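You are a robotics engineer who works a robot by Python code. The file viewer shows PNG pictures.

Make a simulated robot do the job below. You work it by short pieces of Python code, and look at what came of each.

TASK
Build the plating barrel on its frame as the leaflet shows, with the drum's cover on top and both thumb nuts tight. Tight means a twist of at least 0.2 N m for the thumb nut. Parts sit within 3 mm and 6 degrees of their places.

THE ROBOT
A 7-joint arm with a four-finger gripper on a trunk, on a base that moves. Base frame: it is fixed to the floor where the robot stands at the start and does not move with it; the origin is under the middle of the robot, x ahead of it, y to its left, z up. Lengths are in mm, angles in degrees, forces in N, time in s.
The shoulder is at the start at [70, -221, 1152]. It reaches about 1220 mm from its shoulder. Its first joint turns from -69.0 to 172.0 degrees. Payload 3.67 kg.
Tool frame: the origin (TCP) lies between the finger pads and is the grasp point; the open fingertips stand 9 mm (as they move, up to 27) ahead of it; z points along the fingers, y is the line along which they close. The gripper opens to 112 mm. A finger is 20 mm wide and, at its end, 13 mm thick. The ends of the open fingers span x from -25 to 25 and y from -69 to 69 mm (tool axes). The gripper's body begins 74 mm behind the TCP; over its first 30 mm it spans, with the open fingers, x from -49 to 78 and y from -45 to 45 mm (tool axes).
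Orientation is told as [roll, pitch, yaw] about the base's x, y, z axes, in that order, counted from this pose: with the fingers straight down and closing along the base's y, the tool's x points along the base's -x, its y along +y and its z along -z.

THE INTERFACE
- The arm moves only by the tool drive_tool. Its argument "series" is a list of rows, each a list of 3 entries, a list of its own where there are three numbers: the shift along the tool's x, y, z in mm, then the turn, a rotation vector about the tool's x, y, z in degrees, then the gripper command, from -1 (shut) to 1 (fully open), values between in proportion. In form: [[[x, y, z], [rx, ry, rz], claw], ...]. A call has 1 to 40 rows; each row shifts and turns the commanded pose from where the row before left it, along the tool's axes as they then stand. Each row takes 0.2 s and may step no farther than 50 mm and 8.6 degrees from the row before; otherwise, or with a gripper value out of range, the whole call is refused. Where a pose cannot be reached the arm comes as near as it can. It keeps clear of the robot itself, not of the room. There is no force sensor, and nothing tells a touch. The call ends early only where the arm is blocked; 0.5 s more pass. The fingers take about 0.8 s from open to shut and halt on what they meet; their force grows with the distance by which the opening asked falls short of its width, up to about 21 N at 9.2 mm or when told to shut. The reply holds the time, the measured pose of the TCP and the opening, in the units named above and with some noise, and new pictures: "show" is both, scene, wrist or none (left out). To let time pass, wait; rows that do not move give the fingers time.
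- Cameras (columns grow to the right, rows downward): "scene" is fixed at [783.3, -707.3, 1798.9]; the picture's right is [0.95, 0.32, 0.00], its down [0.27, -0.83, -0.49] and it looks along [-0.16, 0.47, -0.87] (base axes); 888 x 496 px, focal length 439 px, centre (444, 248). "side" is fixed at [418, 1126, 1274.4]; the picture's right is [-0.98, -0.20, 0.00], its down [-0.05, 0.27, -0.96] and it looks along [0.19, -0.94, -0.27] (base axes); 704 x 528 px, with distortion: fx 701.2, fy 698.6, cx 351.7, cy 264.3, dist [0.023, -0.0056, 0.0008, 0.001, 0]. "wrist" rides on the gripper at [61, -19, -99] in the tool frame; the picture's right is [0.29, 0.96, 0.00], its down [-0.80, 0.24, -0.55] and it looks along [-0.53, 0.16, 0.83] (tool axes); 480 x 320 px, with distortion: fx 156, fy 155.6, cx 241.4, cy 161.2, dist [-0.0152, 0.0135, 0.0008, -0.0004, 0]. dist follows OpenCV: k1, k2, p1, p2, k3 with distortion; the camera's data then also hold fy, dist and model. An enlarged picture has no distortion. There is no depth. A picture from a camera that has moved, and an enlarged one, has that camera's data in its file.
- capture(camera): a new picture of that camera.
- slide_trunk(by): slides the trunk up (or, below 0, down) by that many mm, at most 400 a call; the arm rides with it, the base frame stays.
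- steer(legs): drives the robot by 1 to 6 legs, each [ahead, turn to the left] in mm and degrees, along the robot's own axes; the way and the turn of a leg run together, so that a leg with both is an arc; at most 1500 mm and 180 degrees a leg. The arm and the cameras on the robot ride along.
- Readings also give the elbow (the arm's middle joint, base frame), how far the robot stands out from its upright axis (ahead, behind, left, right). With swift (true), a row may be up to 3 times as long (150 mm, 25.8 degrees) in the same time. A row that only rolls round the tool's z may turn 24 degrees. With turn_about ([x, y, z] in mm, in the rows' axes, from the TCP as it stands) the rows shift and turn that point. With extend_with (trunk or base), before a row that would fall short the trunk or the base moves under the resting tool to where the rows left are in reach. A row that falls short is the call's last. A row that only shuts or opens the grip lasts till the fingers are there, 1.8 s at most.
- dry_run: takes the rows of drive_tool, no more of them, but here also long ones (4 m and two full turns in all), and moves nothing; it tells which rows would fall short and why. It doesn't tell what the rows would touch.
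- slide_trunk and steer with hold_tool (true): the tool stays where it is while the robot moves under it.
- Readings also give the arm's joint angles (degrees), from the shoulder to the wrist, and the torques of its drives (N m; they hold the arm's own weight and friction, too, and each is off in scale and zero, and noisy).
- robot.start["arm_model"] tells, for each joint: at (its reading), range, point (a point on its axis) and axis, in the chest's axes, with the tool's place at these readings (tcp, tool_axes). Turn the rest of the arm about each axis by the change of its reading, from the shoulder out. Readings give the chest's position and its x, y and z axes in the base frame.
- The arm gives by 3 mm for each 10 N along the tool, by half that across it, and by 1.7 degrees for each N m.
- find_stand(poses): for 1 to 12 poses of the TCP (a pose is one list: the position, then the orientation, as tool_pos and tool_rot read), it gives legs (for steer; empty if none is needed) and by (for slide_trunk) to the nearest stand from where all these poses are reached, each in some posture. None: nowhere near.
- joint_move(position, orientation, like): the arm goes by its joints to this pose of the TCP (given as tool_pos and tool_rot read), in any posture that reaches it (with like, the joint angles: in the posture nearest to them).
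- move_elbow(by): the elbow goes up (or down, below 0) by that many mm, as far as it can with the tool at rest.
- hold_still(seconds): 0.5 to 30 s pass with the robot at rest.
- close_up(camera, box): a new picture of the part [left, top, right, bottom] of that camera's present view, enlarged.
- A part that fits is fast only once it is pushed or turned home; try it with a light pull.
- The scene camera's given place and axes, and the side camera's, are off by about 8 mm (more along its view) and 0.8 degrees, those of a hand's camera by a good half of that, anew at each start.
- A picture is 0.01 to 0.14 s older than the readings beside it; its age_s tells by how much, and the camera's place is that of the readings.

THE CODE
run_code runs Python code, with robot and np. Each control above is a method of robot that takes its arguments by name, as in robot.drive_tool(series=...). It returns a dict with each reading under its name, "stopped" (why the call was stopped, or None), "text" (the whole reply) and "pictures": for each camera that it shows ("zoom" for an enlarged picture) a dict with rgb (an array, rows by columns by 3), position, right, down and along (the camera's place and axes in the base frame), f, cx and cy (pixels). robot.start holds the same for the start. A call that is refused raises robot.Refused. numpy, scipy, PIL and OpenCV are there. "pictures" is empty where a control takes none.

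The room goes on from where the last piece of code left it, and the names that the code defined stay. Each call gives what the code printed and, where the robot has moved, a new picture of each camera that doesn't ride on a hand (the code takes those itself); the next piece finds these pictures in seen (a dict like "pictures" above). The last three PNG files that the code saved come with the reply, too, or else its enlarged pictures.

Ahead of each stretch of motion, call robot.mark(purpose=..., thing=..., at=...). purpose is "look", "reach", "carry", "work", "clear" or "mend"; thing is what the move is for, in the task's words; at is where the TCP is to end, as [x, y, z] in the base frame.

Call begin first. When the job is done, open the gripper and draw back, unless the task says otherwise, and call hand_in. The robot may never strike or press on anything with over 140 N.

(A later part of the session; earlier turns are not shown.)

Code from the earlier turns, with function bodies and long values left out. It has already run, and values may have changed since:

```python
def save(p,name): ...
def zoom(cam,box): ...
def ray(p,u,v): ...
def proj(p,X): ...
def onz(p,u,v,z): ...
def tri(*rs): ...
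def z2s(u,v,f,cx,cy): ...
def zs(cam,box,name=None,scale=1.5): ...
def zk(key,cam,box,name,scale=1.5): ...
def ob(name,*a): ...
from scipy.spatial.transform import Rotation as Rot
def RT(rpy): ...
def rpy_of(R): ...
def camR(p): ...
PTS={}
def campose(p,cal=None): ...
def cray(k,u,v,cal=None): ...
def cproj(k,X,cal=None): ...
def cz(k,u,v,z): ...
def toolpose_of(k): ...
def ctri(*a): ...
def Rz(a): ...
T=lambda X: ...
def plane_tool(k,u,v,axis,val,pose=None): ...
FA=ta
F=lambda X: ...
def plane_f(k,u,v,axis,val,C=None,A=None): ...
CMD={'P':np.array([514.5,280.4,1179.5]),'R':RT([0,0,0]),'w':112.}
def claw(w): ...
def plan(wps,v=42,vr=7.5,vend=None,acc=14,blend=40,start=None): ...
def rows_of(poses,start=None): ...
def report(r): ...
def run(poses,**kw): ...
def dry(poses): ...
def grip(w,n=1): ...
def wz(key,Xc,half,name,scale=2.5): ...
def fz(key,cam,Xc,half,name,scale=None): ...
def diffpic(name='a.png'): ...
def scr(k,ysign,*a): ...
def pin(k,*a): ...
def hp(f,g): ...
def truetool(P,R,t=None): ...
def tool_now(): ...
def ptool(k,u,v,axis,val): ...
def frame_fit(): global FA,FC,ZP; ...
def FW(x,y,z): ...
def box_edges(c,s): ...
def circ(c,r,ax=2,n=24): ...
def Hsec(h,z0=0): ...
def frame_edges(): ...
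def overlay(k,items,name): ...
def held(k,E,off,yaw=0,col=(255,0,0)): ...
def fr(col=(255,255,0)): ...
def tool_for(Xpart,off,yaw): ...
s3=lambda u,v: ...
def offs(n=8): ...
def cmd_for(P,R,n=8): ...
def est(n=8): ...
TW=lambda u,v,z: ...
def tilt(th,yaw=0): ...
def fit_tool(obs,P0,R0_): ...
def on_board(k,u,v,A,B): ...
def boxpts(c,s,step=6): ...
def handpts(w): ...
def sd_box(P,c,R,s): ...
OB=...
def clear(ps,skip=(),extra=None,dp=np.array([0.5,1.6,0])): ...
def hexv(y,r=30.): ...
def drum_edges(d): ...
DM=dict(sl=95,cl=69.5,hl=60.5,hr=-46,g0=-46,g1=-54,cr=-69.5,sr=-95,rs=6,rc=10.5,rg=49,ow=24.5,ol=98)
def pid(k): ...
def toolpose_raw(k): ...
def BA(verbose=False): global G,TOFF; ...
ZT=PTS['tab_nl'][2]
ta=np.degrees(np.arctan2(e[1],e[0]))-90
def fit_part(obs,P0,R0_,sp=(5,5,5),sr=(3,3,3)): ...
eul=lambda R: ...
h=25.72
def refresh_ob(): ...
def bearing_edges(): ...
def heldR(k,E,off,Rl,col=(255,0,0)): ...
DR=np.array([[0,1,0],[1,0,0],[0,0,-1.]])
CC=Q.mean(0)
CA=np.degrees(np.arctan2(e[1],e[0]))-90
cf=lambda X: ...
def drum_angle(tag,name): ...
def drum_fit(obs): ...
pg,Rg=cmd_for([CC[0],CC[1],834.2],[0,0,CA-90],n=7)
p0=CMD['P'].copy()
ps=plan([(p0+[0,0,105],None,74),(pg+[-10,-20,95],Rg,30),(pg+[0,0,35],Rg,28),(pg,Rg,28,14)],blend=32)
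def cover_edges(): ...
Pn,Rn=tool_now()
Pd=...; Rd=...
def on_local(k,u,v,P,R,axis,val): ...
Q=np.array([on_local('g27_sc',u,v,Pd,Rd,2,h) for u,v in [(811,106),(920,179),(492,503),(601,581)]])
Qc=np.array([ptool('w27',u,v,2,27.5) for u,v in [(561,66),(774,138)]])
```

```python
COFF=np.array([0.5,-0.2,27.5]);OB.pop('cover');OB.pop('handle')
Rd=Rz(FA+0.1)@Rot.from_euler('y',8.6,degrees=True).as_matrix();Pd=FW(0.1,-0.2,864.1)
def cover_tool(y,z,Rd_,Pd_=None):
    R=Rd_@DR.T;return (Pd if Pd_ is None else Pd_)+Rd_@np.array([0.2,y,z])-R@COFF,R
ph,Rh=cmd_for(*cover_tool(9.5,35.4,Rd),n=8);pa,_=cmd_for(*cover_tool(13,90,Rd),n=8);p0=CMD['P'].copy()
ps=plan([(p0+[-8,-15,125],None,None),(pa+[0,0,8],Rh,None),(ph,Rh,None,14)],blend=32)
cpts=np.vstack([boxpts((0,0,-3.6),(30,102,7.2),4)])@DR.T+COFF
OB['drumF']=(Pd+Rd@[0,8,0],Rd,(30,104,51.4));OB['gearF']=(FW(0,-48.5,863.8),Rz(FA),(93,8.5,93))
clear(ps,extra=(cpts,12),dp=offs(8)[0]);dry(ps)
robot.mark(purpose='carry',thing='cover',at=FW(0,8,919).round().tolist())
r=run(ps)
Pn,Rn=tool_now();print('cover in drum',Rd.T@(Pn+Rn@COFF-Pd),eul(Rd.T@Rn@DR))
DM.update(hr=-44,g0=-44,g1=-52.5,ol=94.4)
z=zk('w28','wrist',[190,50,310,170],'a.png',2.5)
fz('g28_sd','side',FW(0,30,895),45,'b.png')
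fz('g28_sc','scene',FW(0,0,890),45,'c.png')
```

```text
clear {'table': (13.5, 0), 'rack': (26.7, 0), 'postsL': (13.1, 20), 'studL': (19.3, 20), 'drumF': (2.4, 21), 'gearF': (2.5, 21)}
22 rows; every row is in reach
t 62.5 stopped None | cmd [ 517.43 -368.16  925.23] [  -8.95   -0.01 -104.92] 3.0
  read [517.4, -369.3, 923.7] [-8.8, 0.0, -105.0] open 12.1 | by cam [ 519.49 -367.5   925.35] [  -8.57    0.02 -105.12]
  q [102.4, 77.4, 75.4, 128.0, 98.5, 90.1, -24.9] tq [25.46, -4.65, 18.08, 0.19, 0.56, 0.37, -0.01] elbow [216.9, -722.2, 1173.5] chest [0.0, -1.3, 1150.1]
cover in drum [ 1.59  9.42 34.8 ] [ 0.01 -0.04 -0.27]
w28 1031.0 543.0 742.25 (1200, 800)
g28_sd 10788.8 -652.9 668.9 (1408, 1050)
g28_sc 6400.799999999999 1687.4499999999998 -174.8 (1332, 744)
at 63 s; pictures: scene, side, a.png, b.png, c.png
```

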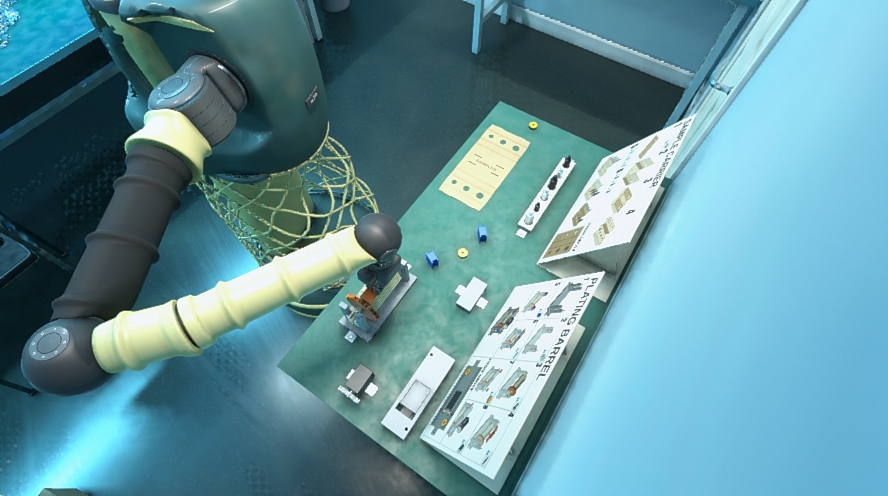

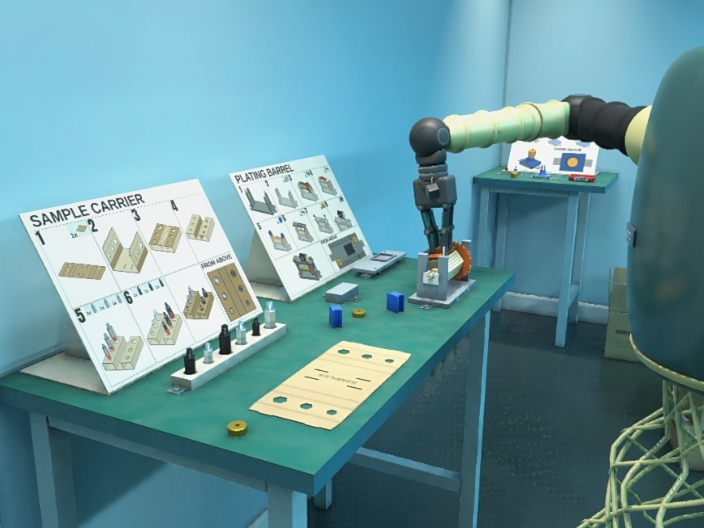

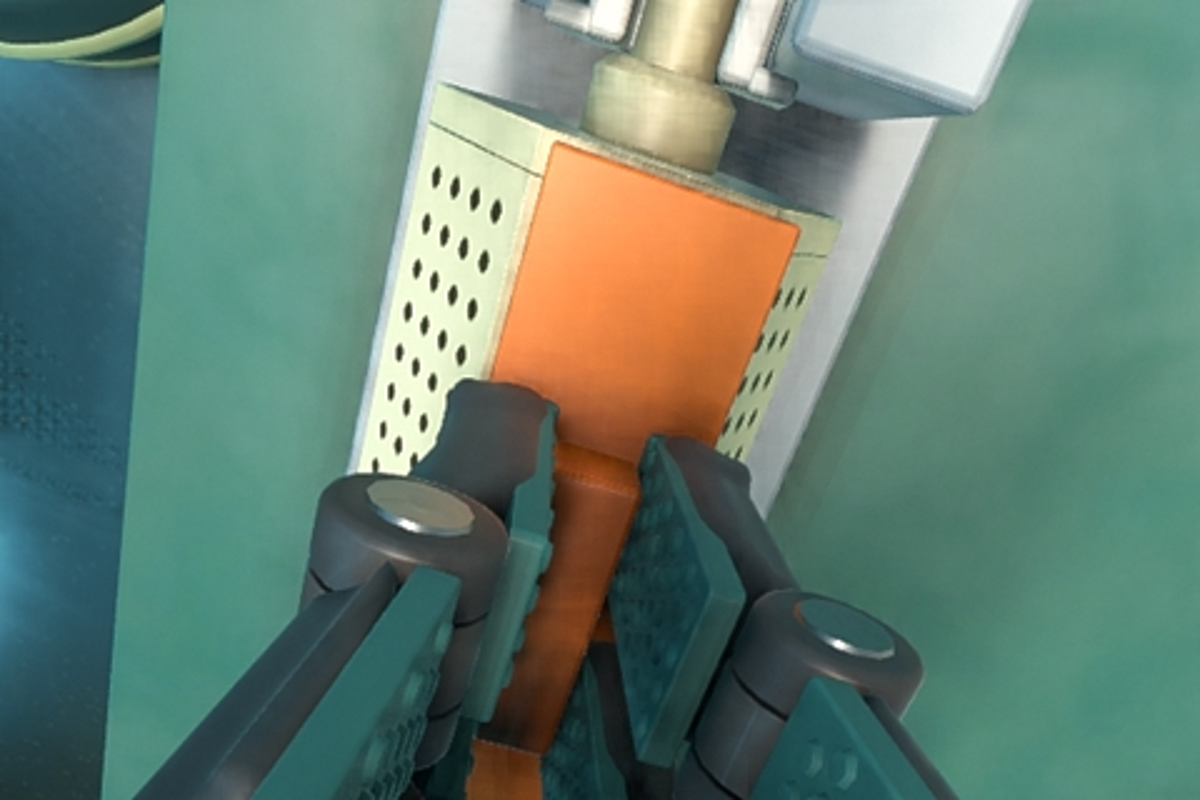

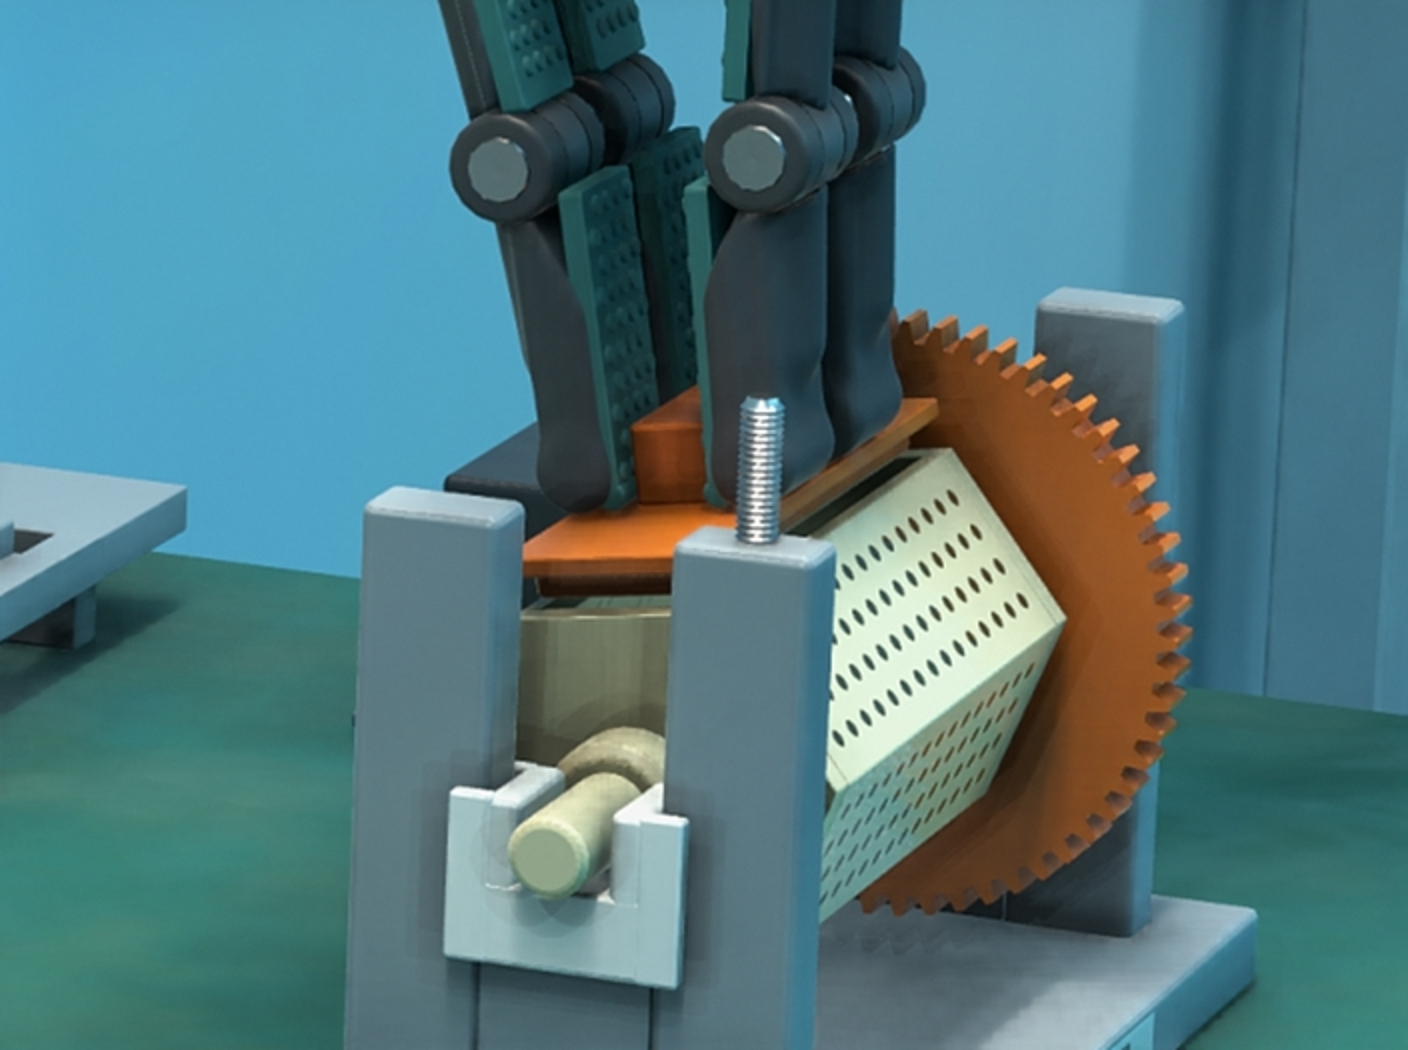

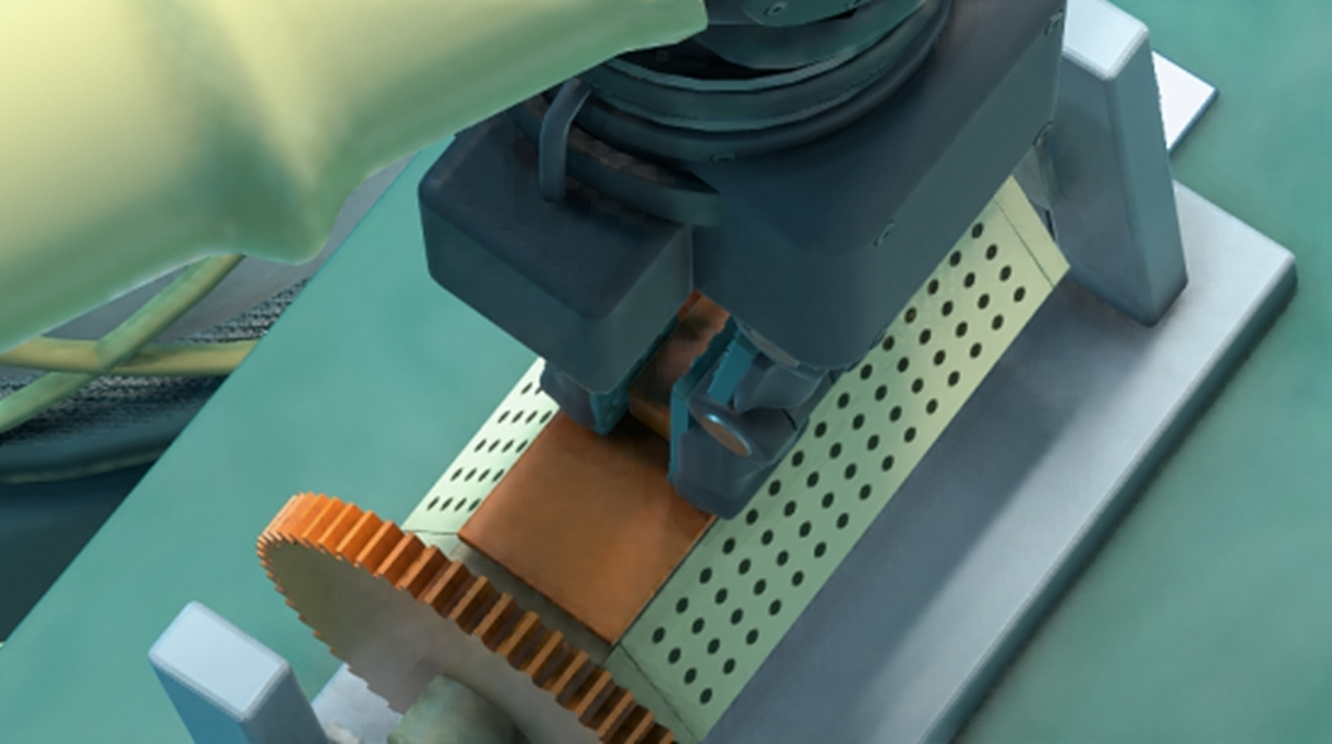

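```python
Pw_,Rw_=fit_part([((-29.7,60.5,0),'w28',440,83),((-14.85,60.5,h),'w28',549,128),((14.85,60.5,h),'w28',784,208),((29.7,60.5,0),'w28',840,221)],Pd,Rd,sp=(2,2,.5),sr=(.15,1,.2))
print('wrist: drum',F(Pw_),'cover in drum',Rw_.T@(Pn+Rn@COFF-Pw_))
print('cover corners in tool',[ptool('w28',u,v,2,27.5) for u,v in [(554,141),(801,228)]])
print('scene: cover right corners',[on_local('g28_sc',u,v,Pd,Rd,2,35) for u,v in [(459,533),(612,641)]])
X,e=ctri(('g28_sc',459,533),('g28_sd',937,398));print(Rd.T@(X-Pd),e)
print('plug corner',on_local('g28_sd',539,594,Pd,Rd,1,55.5))
```

```text
fit res [0.21 0.09 0.17 0.19]
wrist: drum [  0.78   0.4  863.82] cover in drum [ 0.43  8.78 35.  ]
cover corners in tool [array([ 51.53, -15.08,  27.5 ]), array([51.5 , 14.28, 27.5 ])]
scene: cover right corners [array([-13.28, -41.85,  35.  ]), array([ 16.14, -41.83,  35.  ])]
[-13.74 -41.63  33.76] [0.17108279599336687, 0.17108279599341045]
plug corner [12.83 55.5  27.75]
at 63 s; pictures: none, as the robot has not moved
```

```python
p1=CMD['P']+Rd@[-0.6,-0.8,-0.8];p2=p1+Rd@[0,0,-5.6];R1=Rz(0.2)@CMD['R']
robot.mark(purpose='work',thing='cover',at=FW(0,8,919).round().tolist())
r=run(plan([(p1,R1,None,2.5),(p2,R1,None,3)],blend=.3))
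fz('g29_sd','side',FW(0,30,895),45,'b.png')
z=zk('w29','wrist',[190,50,310,170],'a.png',2.5)
```

```text
t 63.4 stopped None | cmd [ 515.73 -368.53  918.99] [  -8.95   -0.01 -104.72] 3.0
  read [515.6, -368.5, 917.8] [-8.7, 0.1, -104.6] open 12.1 | by cam [ 517.41 -366.97  920.05] [  -8.56    0.12 -104.49]
  q [102.1, 77.6, 75.0, 128.3, 98.0, 89.6, -25.4] tq [21.71, -5.36, 15.56, 0.45, 0.67, 0.1, 0.1] elbow [213.5, -720.2, 1171.9] chest [-0.4, -1.2, 1150.2]
g29_sd 10788.8 -652.9 668.9 (1408, 1050)
w29 1031.0 543.0 742.25 (1200, 800)
at 63 s; pictures: scene, side, b.png, a.png
```

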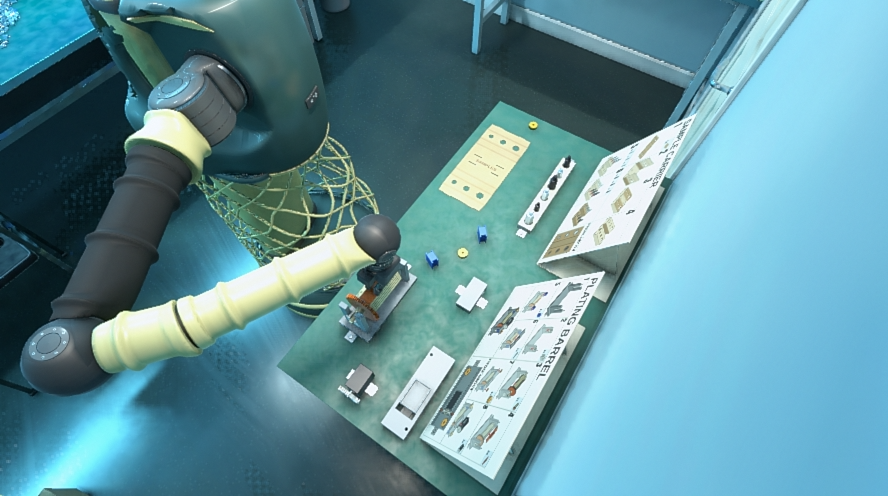

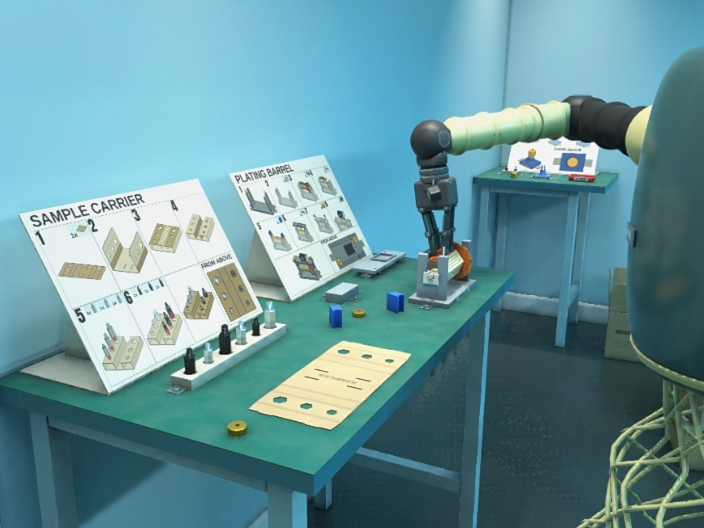

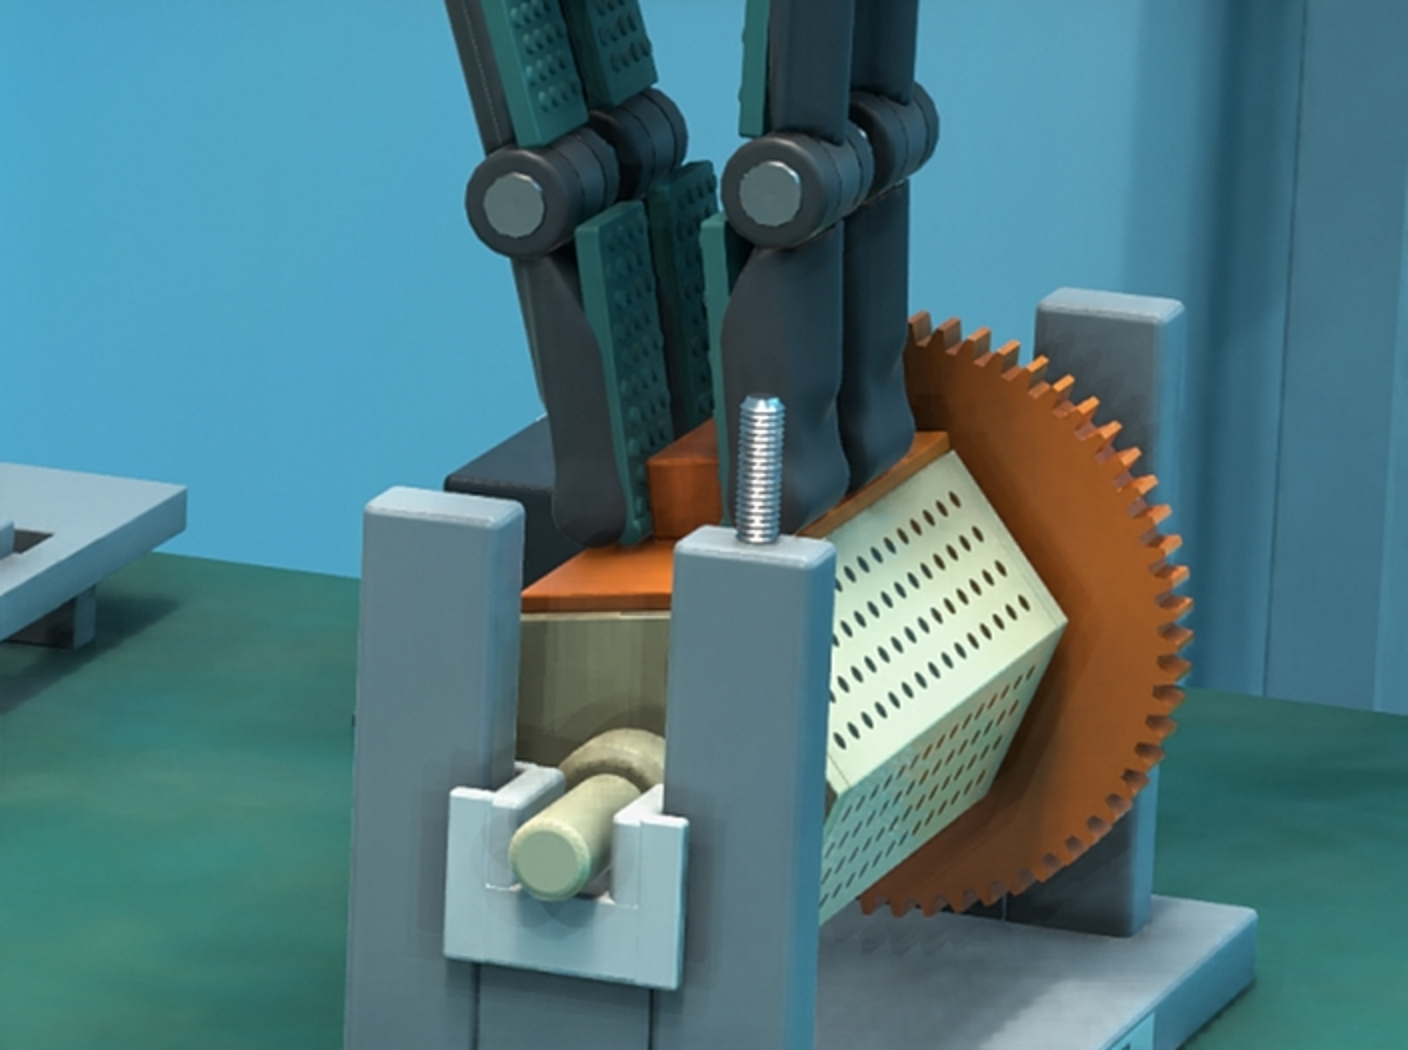

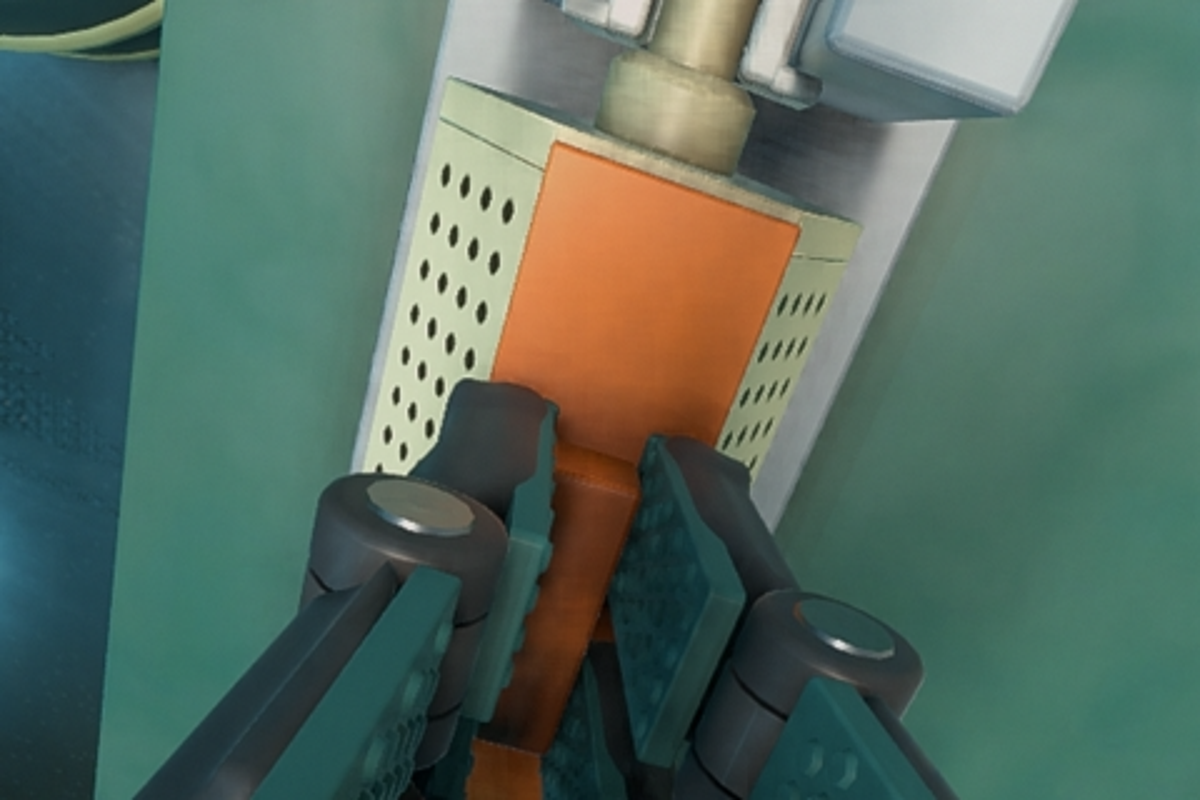

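```python
dp=offs(8)[0];axp=Pd-dp;ay=Rz(FA)@[0,1,0];p0=CMD['P'].copy();Rc0=CMD['R'].copy()
ps=[]
for t in (0.15,0.45,0.8,1.0):
    Q=Rot.from_rotvec(np.radians(-8.3*t)*ay).as_matrix();ps.append((axp+Q@(p0-axp)+Rz(FA)@[-0.2*t,0,0],Q@Rc0,3))
pl,Rl,_=ps[-1]
ps+=[(pl+[0,0,-1.5],Rl,3),(pl+[0,0,-2.8],Rl,3),(pl+[0,0,-2.8],Rl,3),(pl+[0,0,-0.6],Rl,3),(pl+[0,0,1.0],Rl,3)]
r=run(ps)
fz('g30_sd','side',FW(0,30,895),45,'b.png')
z=zk('w30','wrist',[190,50,310,170],'a.png',2.5)
```

```text
t 65.3 stopped None | cmd [ 507.66 -366.38  920.61] [  -0.65   -0.05 -104.72] 3
  read [507.6, -366.4, 920.2] [-0.6, -0.4, -104.7] open 12.1 | by cam [ 508.05 -365.    920.85] [  -0.61   -0.32 -104.69]
  q [103.0, 79.9, 74.8, 133.5, 90.3, 87.3, -22.1] tq [22.42, -6.31, 16.89, 0.53, 0.56, 0.31, 0.06] elbow [198.2, -727.8, 1168.3] chest [-0.2, -1.1, 1150.0]
g30_sd 10788.8 -652.9 668.9 (1408, 1050)
w30 1031.0 543.0 742.25 (1200, 800)
at 67 s; pictures: scene, side, b.png, a.png
```

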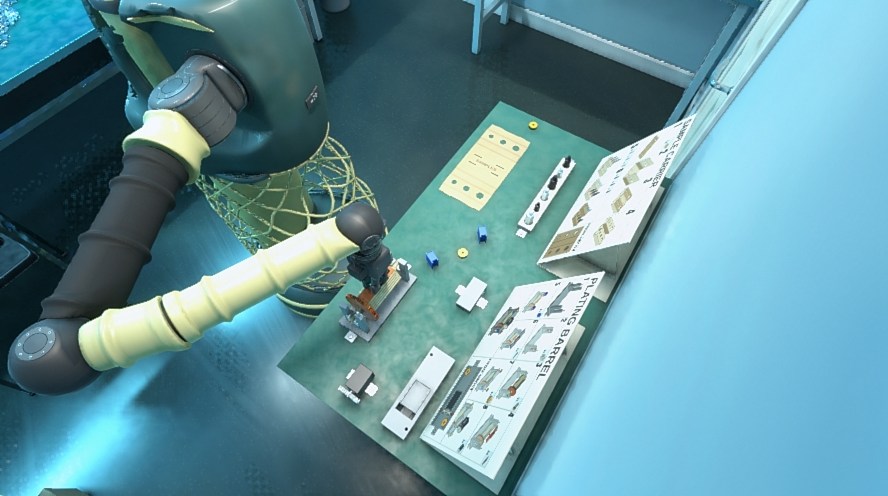

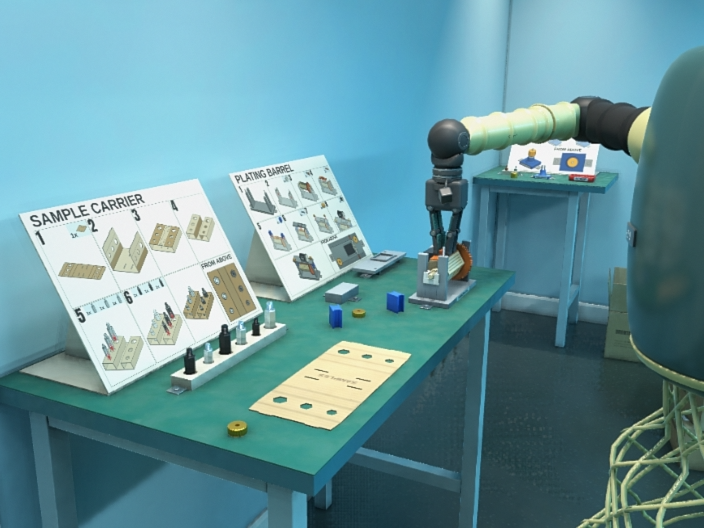

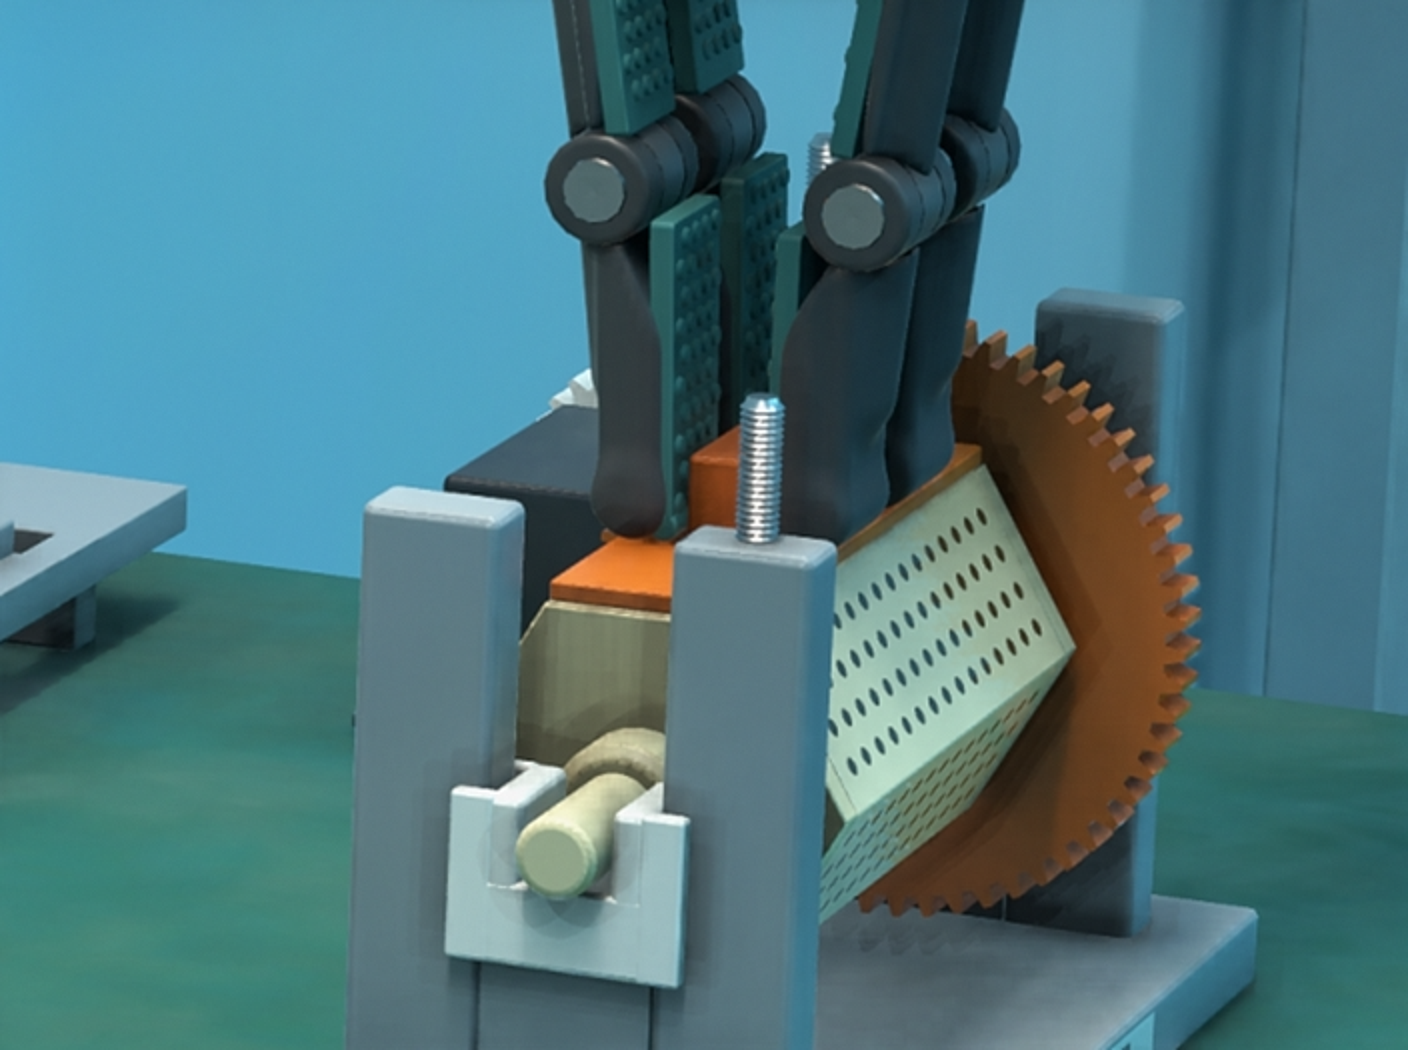

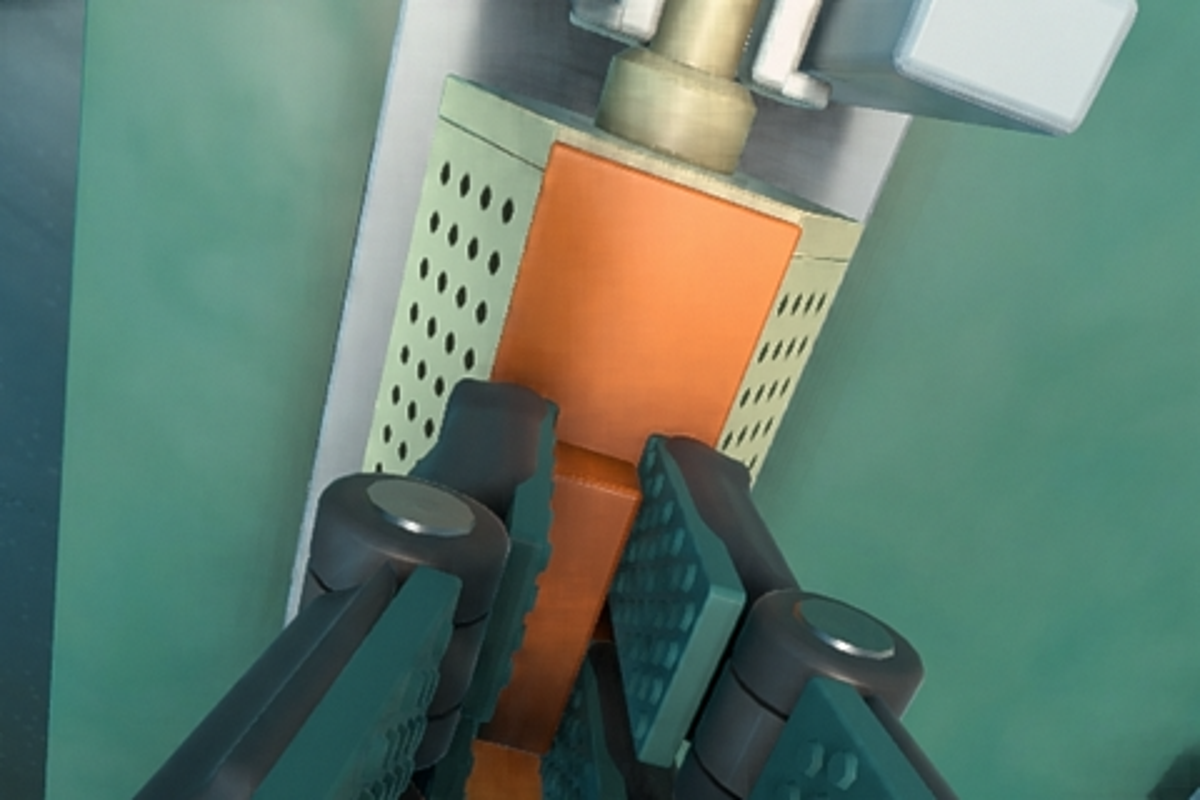

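```python
robot.mark(purpose='clear',thing='cover',at=(CMD['P']+[0,0,60]).round().tolist())
r=run(grip(10)+grip(17))
fz('g31_sd','side',FW(0,30,895),45,'b.png')
z=zk('w31','wrist',[190,50,310,170],'a.png',2.5)
```

```text
t 68.8 stopped None | cmd [ 507.66 -366.38  920.61] [  -0.65   -0.05 -104.72] 17
  read [507.5, -366.5, 920.3] [-0.6, -0.4, -104.6] open 17.1 | by cam [ 507.88 -365.12  920.93] [  -0.67   -0.23 -104.7 ]
  q [103.0, 80.0, 74.8, 133.5, 90.5, 87.2, -22.2] tq [21.57, -5.21, 16.87, -0.05, 0.28, 0.25, 0.12] elbow [198.2, -727.8, 1168.3] chest [-0.2, -1.3, 1150.0]
g31_sd 10788.8 -652.9 668.9 (1408, 1050)
w31 1031.0 543.0 742.25 (1200, 800)
at 71 s; pictures: scene, side, b.png, a.png
```

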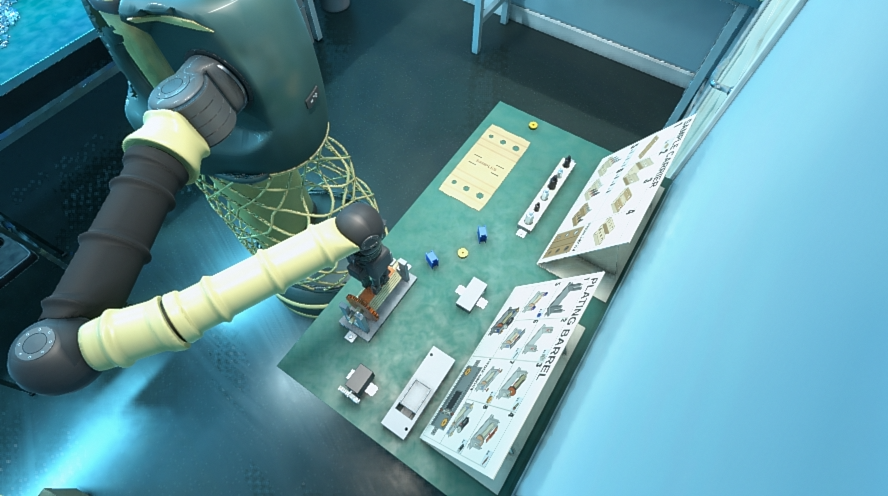

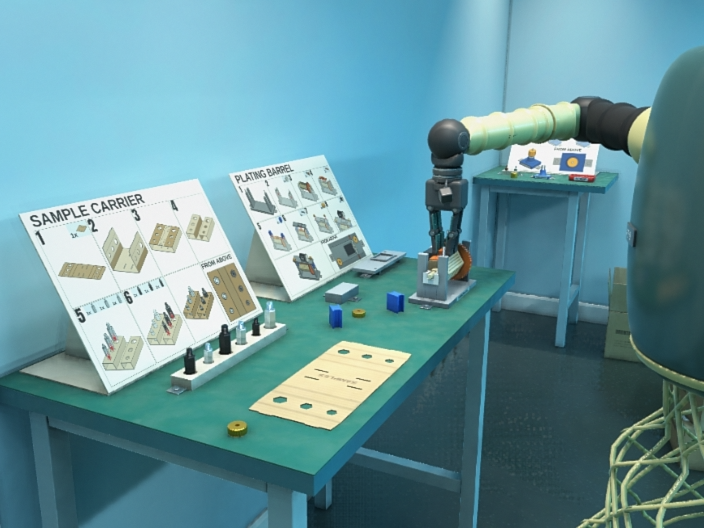

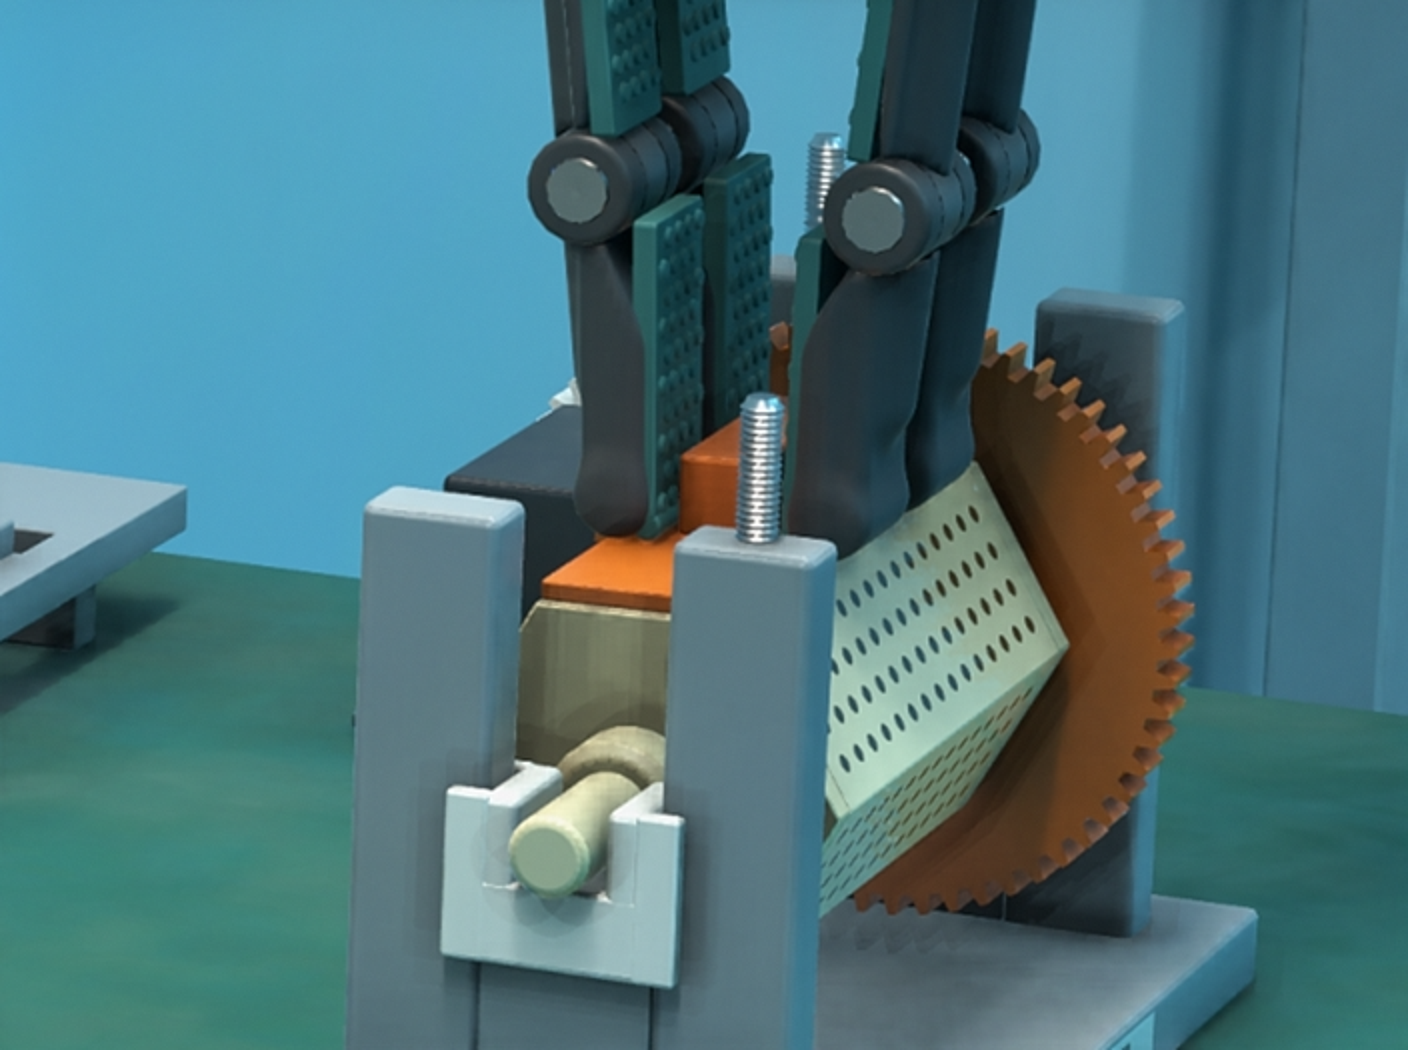

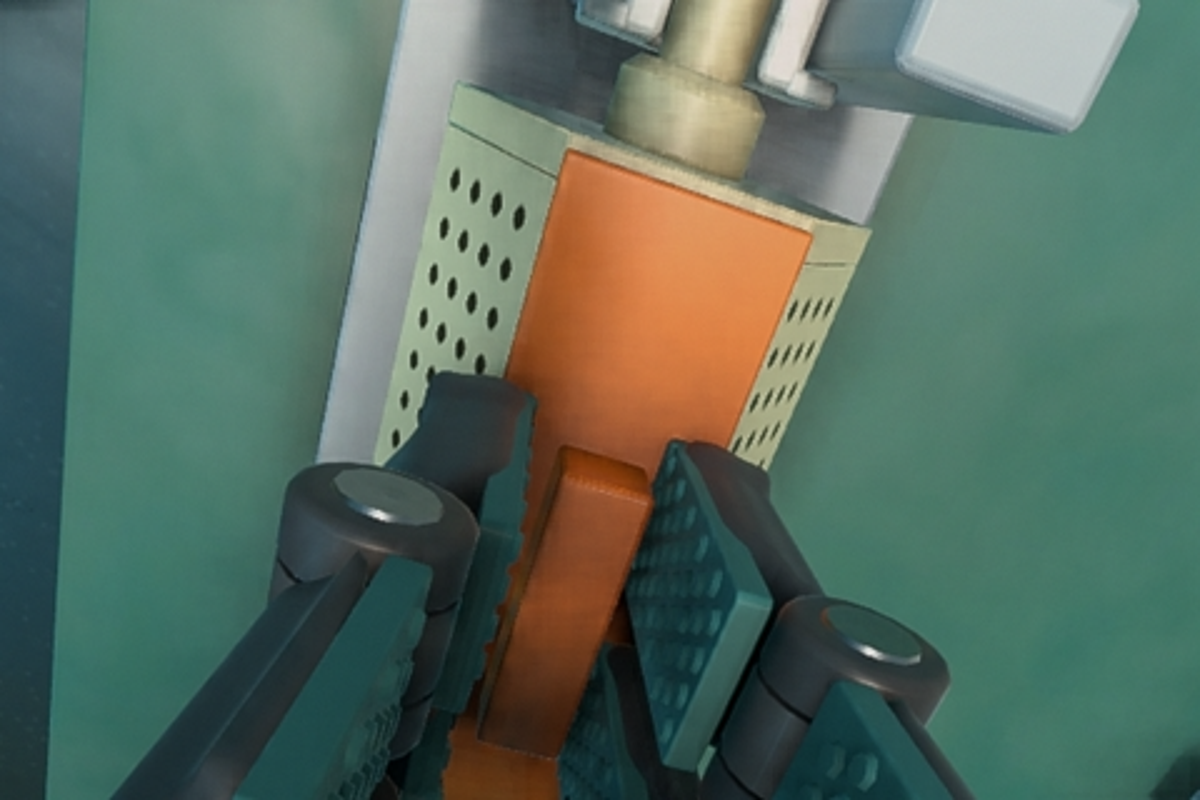

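```python
KZ=np.mean([PTS[n][2] for n in('k1a','k1b','k1c','k1d')]);print(KZ-ZT)
KP={}
for k,pts in [('k1',[(209,463),(222,460),(233,477),(288,448),(281,428),(291,423),(379,555),(367,560),(355,542),(297,571),(308,593),(296,599)]),('k2',[(908,104),(922,102),(926,123),(988,118),(987,98),(1001,97),(1026,239),(1013,241),(1009,220),(944,226),(946,247),(932,248)])]:
    P=np.array([cz('k_sc',u,v,KZ) for u,v in pts]);c=P.mean(0);e=(P[6]-P[5])+(P[11]-P[0])+(P[7]-P[4])+(P[10]-P[1]);a=np.degrees(np.arctan2(e[1],e[0]));KP[k]=(c,a);print(k,c,a)
    OB[k]=(np.array([c[0],c[1],ZT+19]),Rz(a),(33.3,18.5,38))
OB['drumF']=(FW(0,8,864),Rz(FA),(60,105,52));OB['coverF']=(FW(0.5,8.3,891),Rz(FA),(30,102,2.6));OB['handleF']=(FW(0.5,8.3,898.3),Rz(FA),(12,40,12))
c,a=KP['k2'];pg,Rg=cmd_for([c[0],c[1],KZ-11+26],[0,0,a],n=8);p0=CMD['P'].copy()
ps=plan([(p0+[0,0,14],None,19,14),(p0+[0,0,62],None,30),(pg+[-8,-10,75],Rg,34),(pg+[0,0,30],Rg,33),(pg,Rg,33,14)],blend=25)
clear(ps,dp=offs(8)[0]);dry(ps)
robot.mark(purpose='reach',thing='first blue keeper',at=pg.round().tolist())
r=run(ps)
Pn,Rn=tool_now();print(Pn,rpy_of(Rn))
wz('w32',Pn+[0,0,-20],50,'a.png')
fz('g32_sd','side',FW(0,30,895),45,'b.png')
fz('g32_sc','scene',FW(0,-20,890),45,'c.png')
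```

```text
37.8733290952523
k1 [ 594.94 -231.79  837.17] -40.86831743700679
k2 [ 695.37 -118.51  837.17] -65.37443474987106
clear {'table': (27.3, 14), 'k2': (7.2, 14), 'postsL': (28.3, 5), 'studL': (23.6, 4), 'drumF': (17.2, 0), 'gearF': (27.2, 0), 'coverF': (14.9, 0), 'handleF': (3.8, 0)}
15 rows; every row is in reach
t 78.5 stopped None | cmd [ 695.26 -119.79  851.39] [ -0.14   0.21 -65.38] 33.0
  read [694.9, -120.3, 849.5] [0.0, 0.0, -65.6] open 33.5 | by cam [ 695.62 -119.35  850.07] [  0.05  -0.05 -65.6 ]
  q [94.2, 41.6, 76.2, 109.5, 89.2, 78.7, -46.9] tq [43.97, 0.69, 20.43, 0.41, 0.24, 0.22, -0.04] elbow [485.2, -539.9, 1164.0] chest [-0.2, -0.5, 1145.0]
[ 695.01 -119.67  850.06] [  0.06  -0.1  -65.61]
w32 1851.5 593.0 636.25 (1200, 800)
g32_sd 10788.8 -652.9 668.9 (1408, 1050)
g32_sc 6493.799999999999 1776.25 -278.9 (1332, 744)
at 79 s; pictures: scene, side, a.png, b.png, c.png
```

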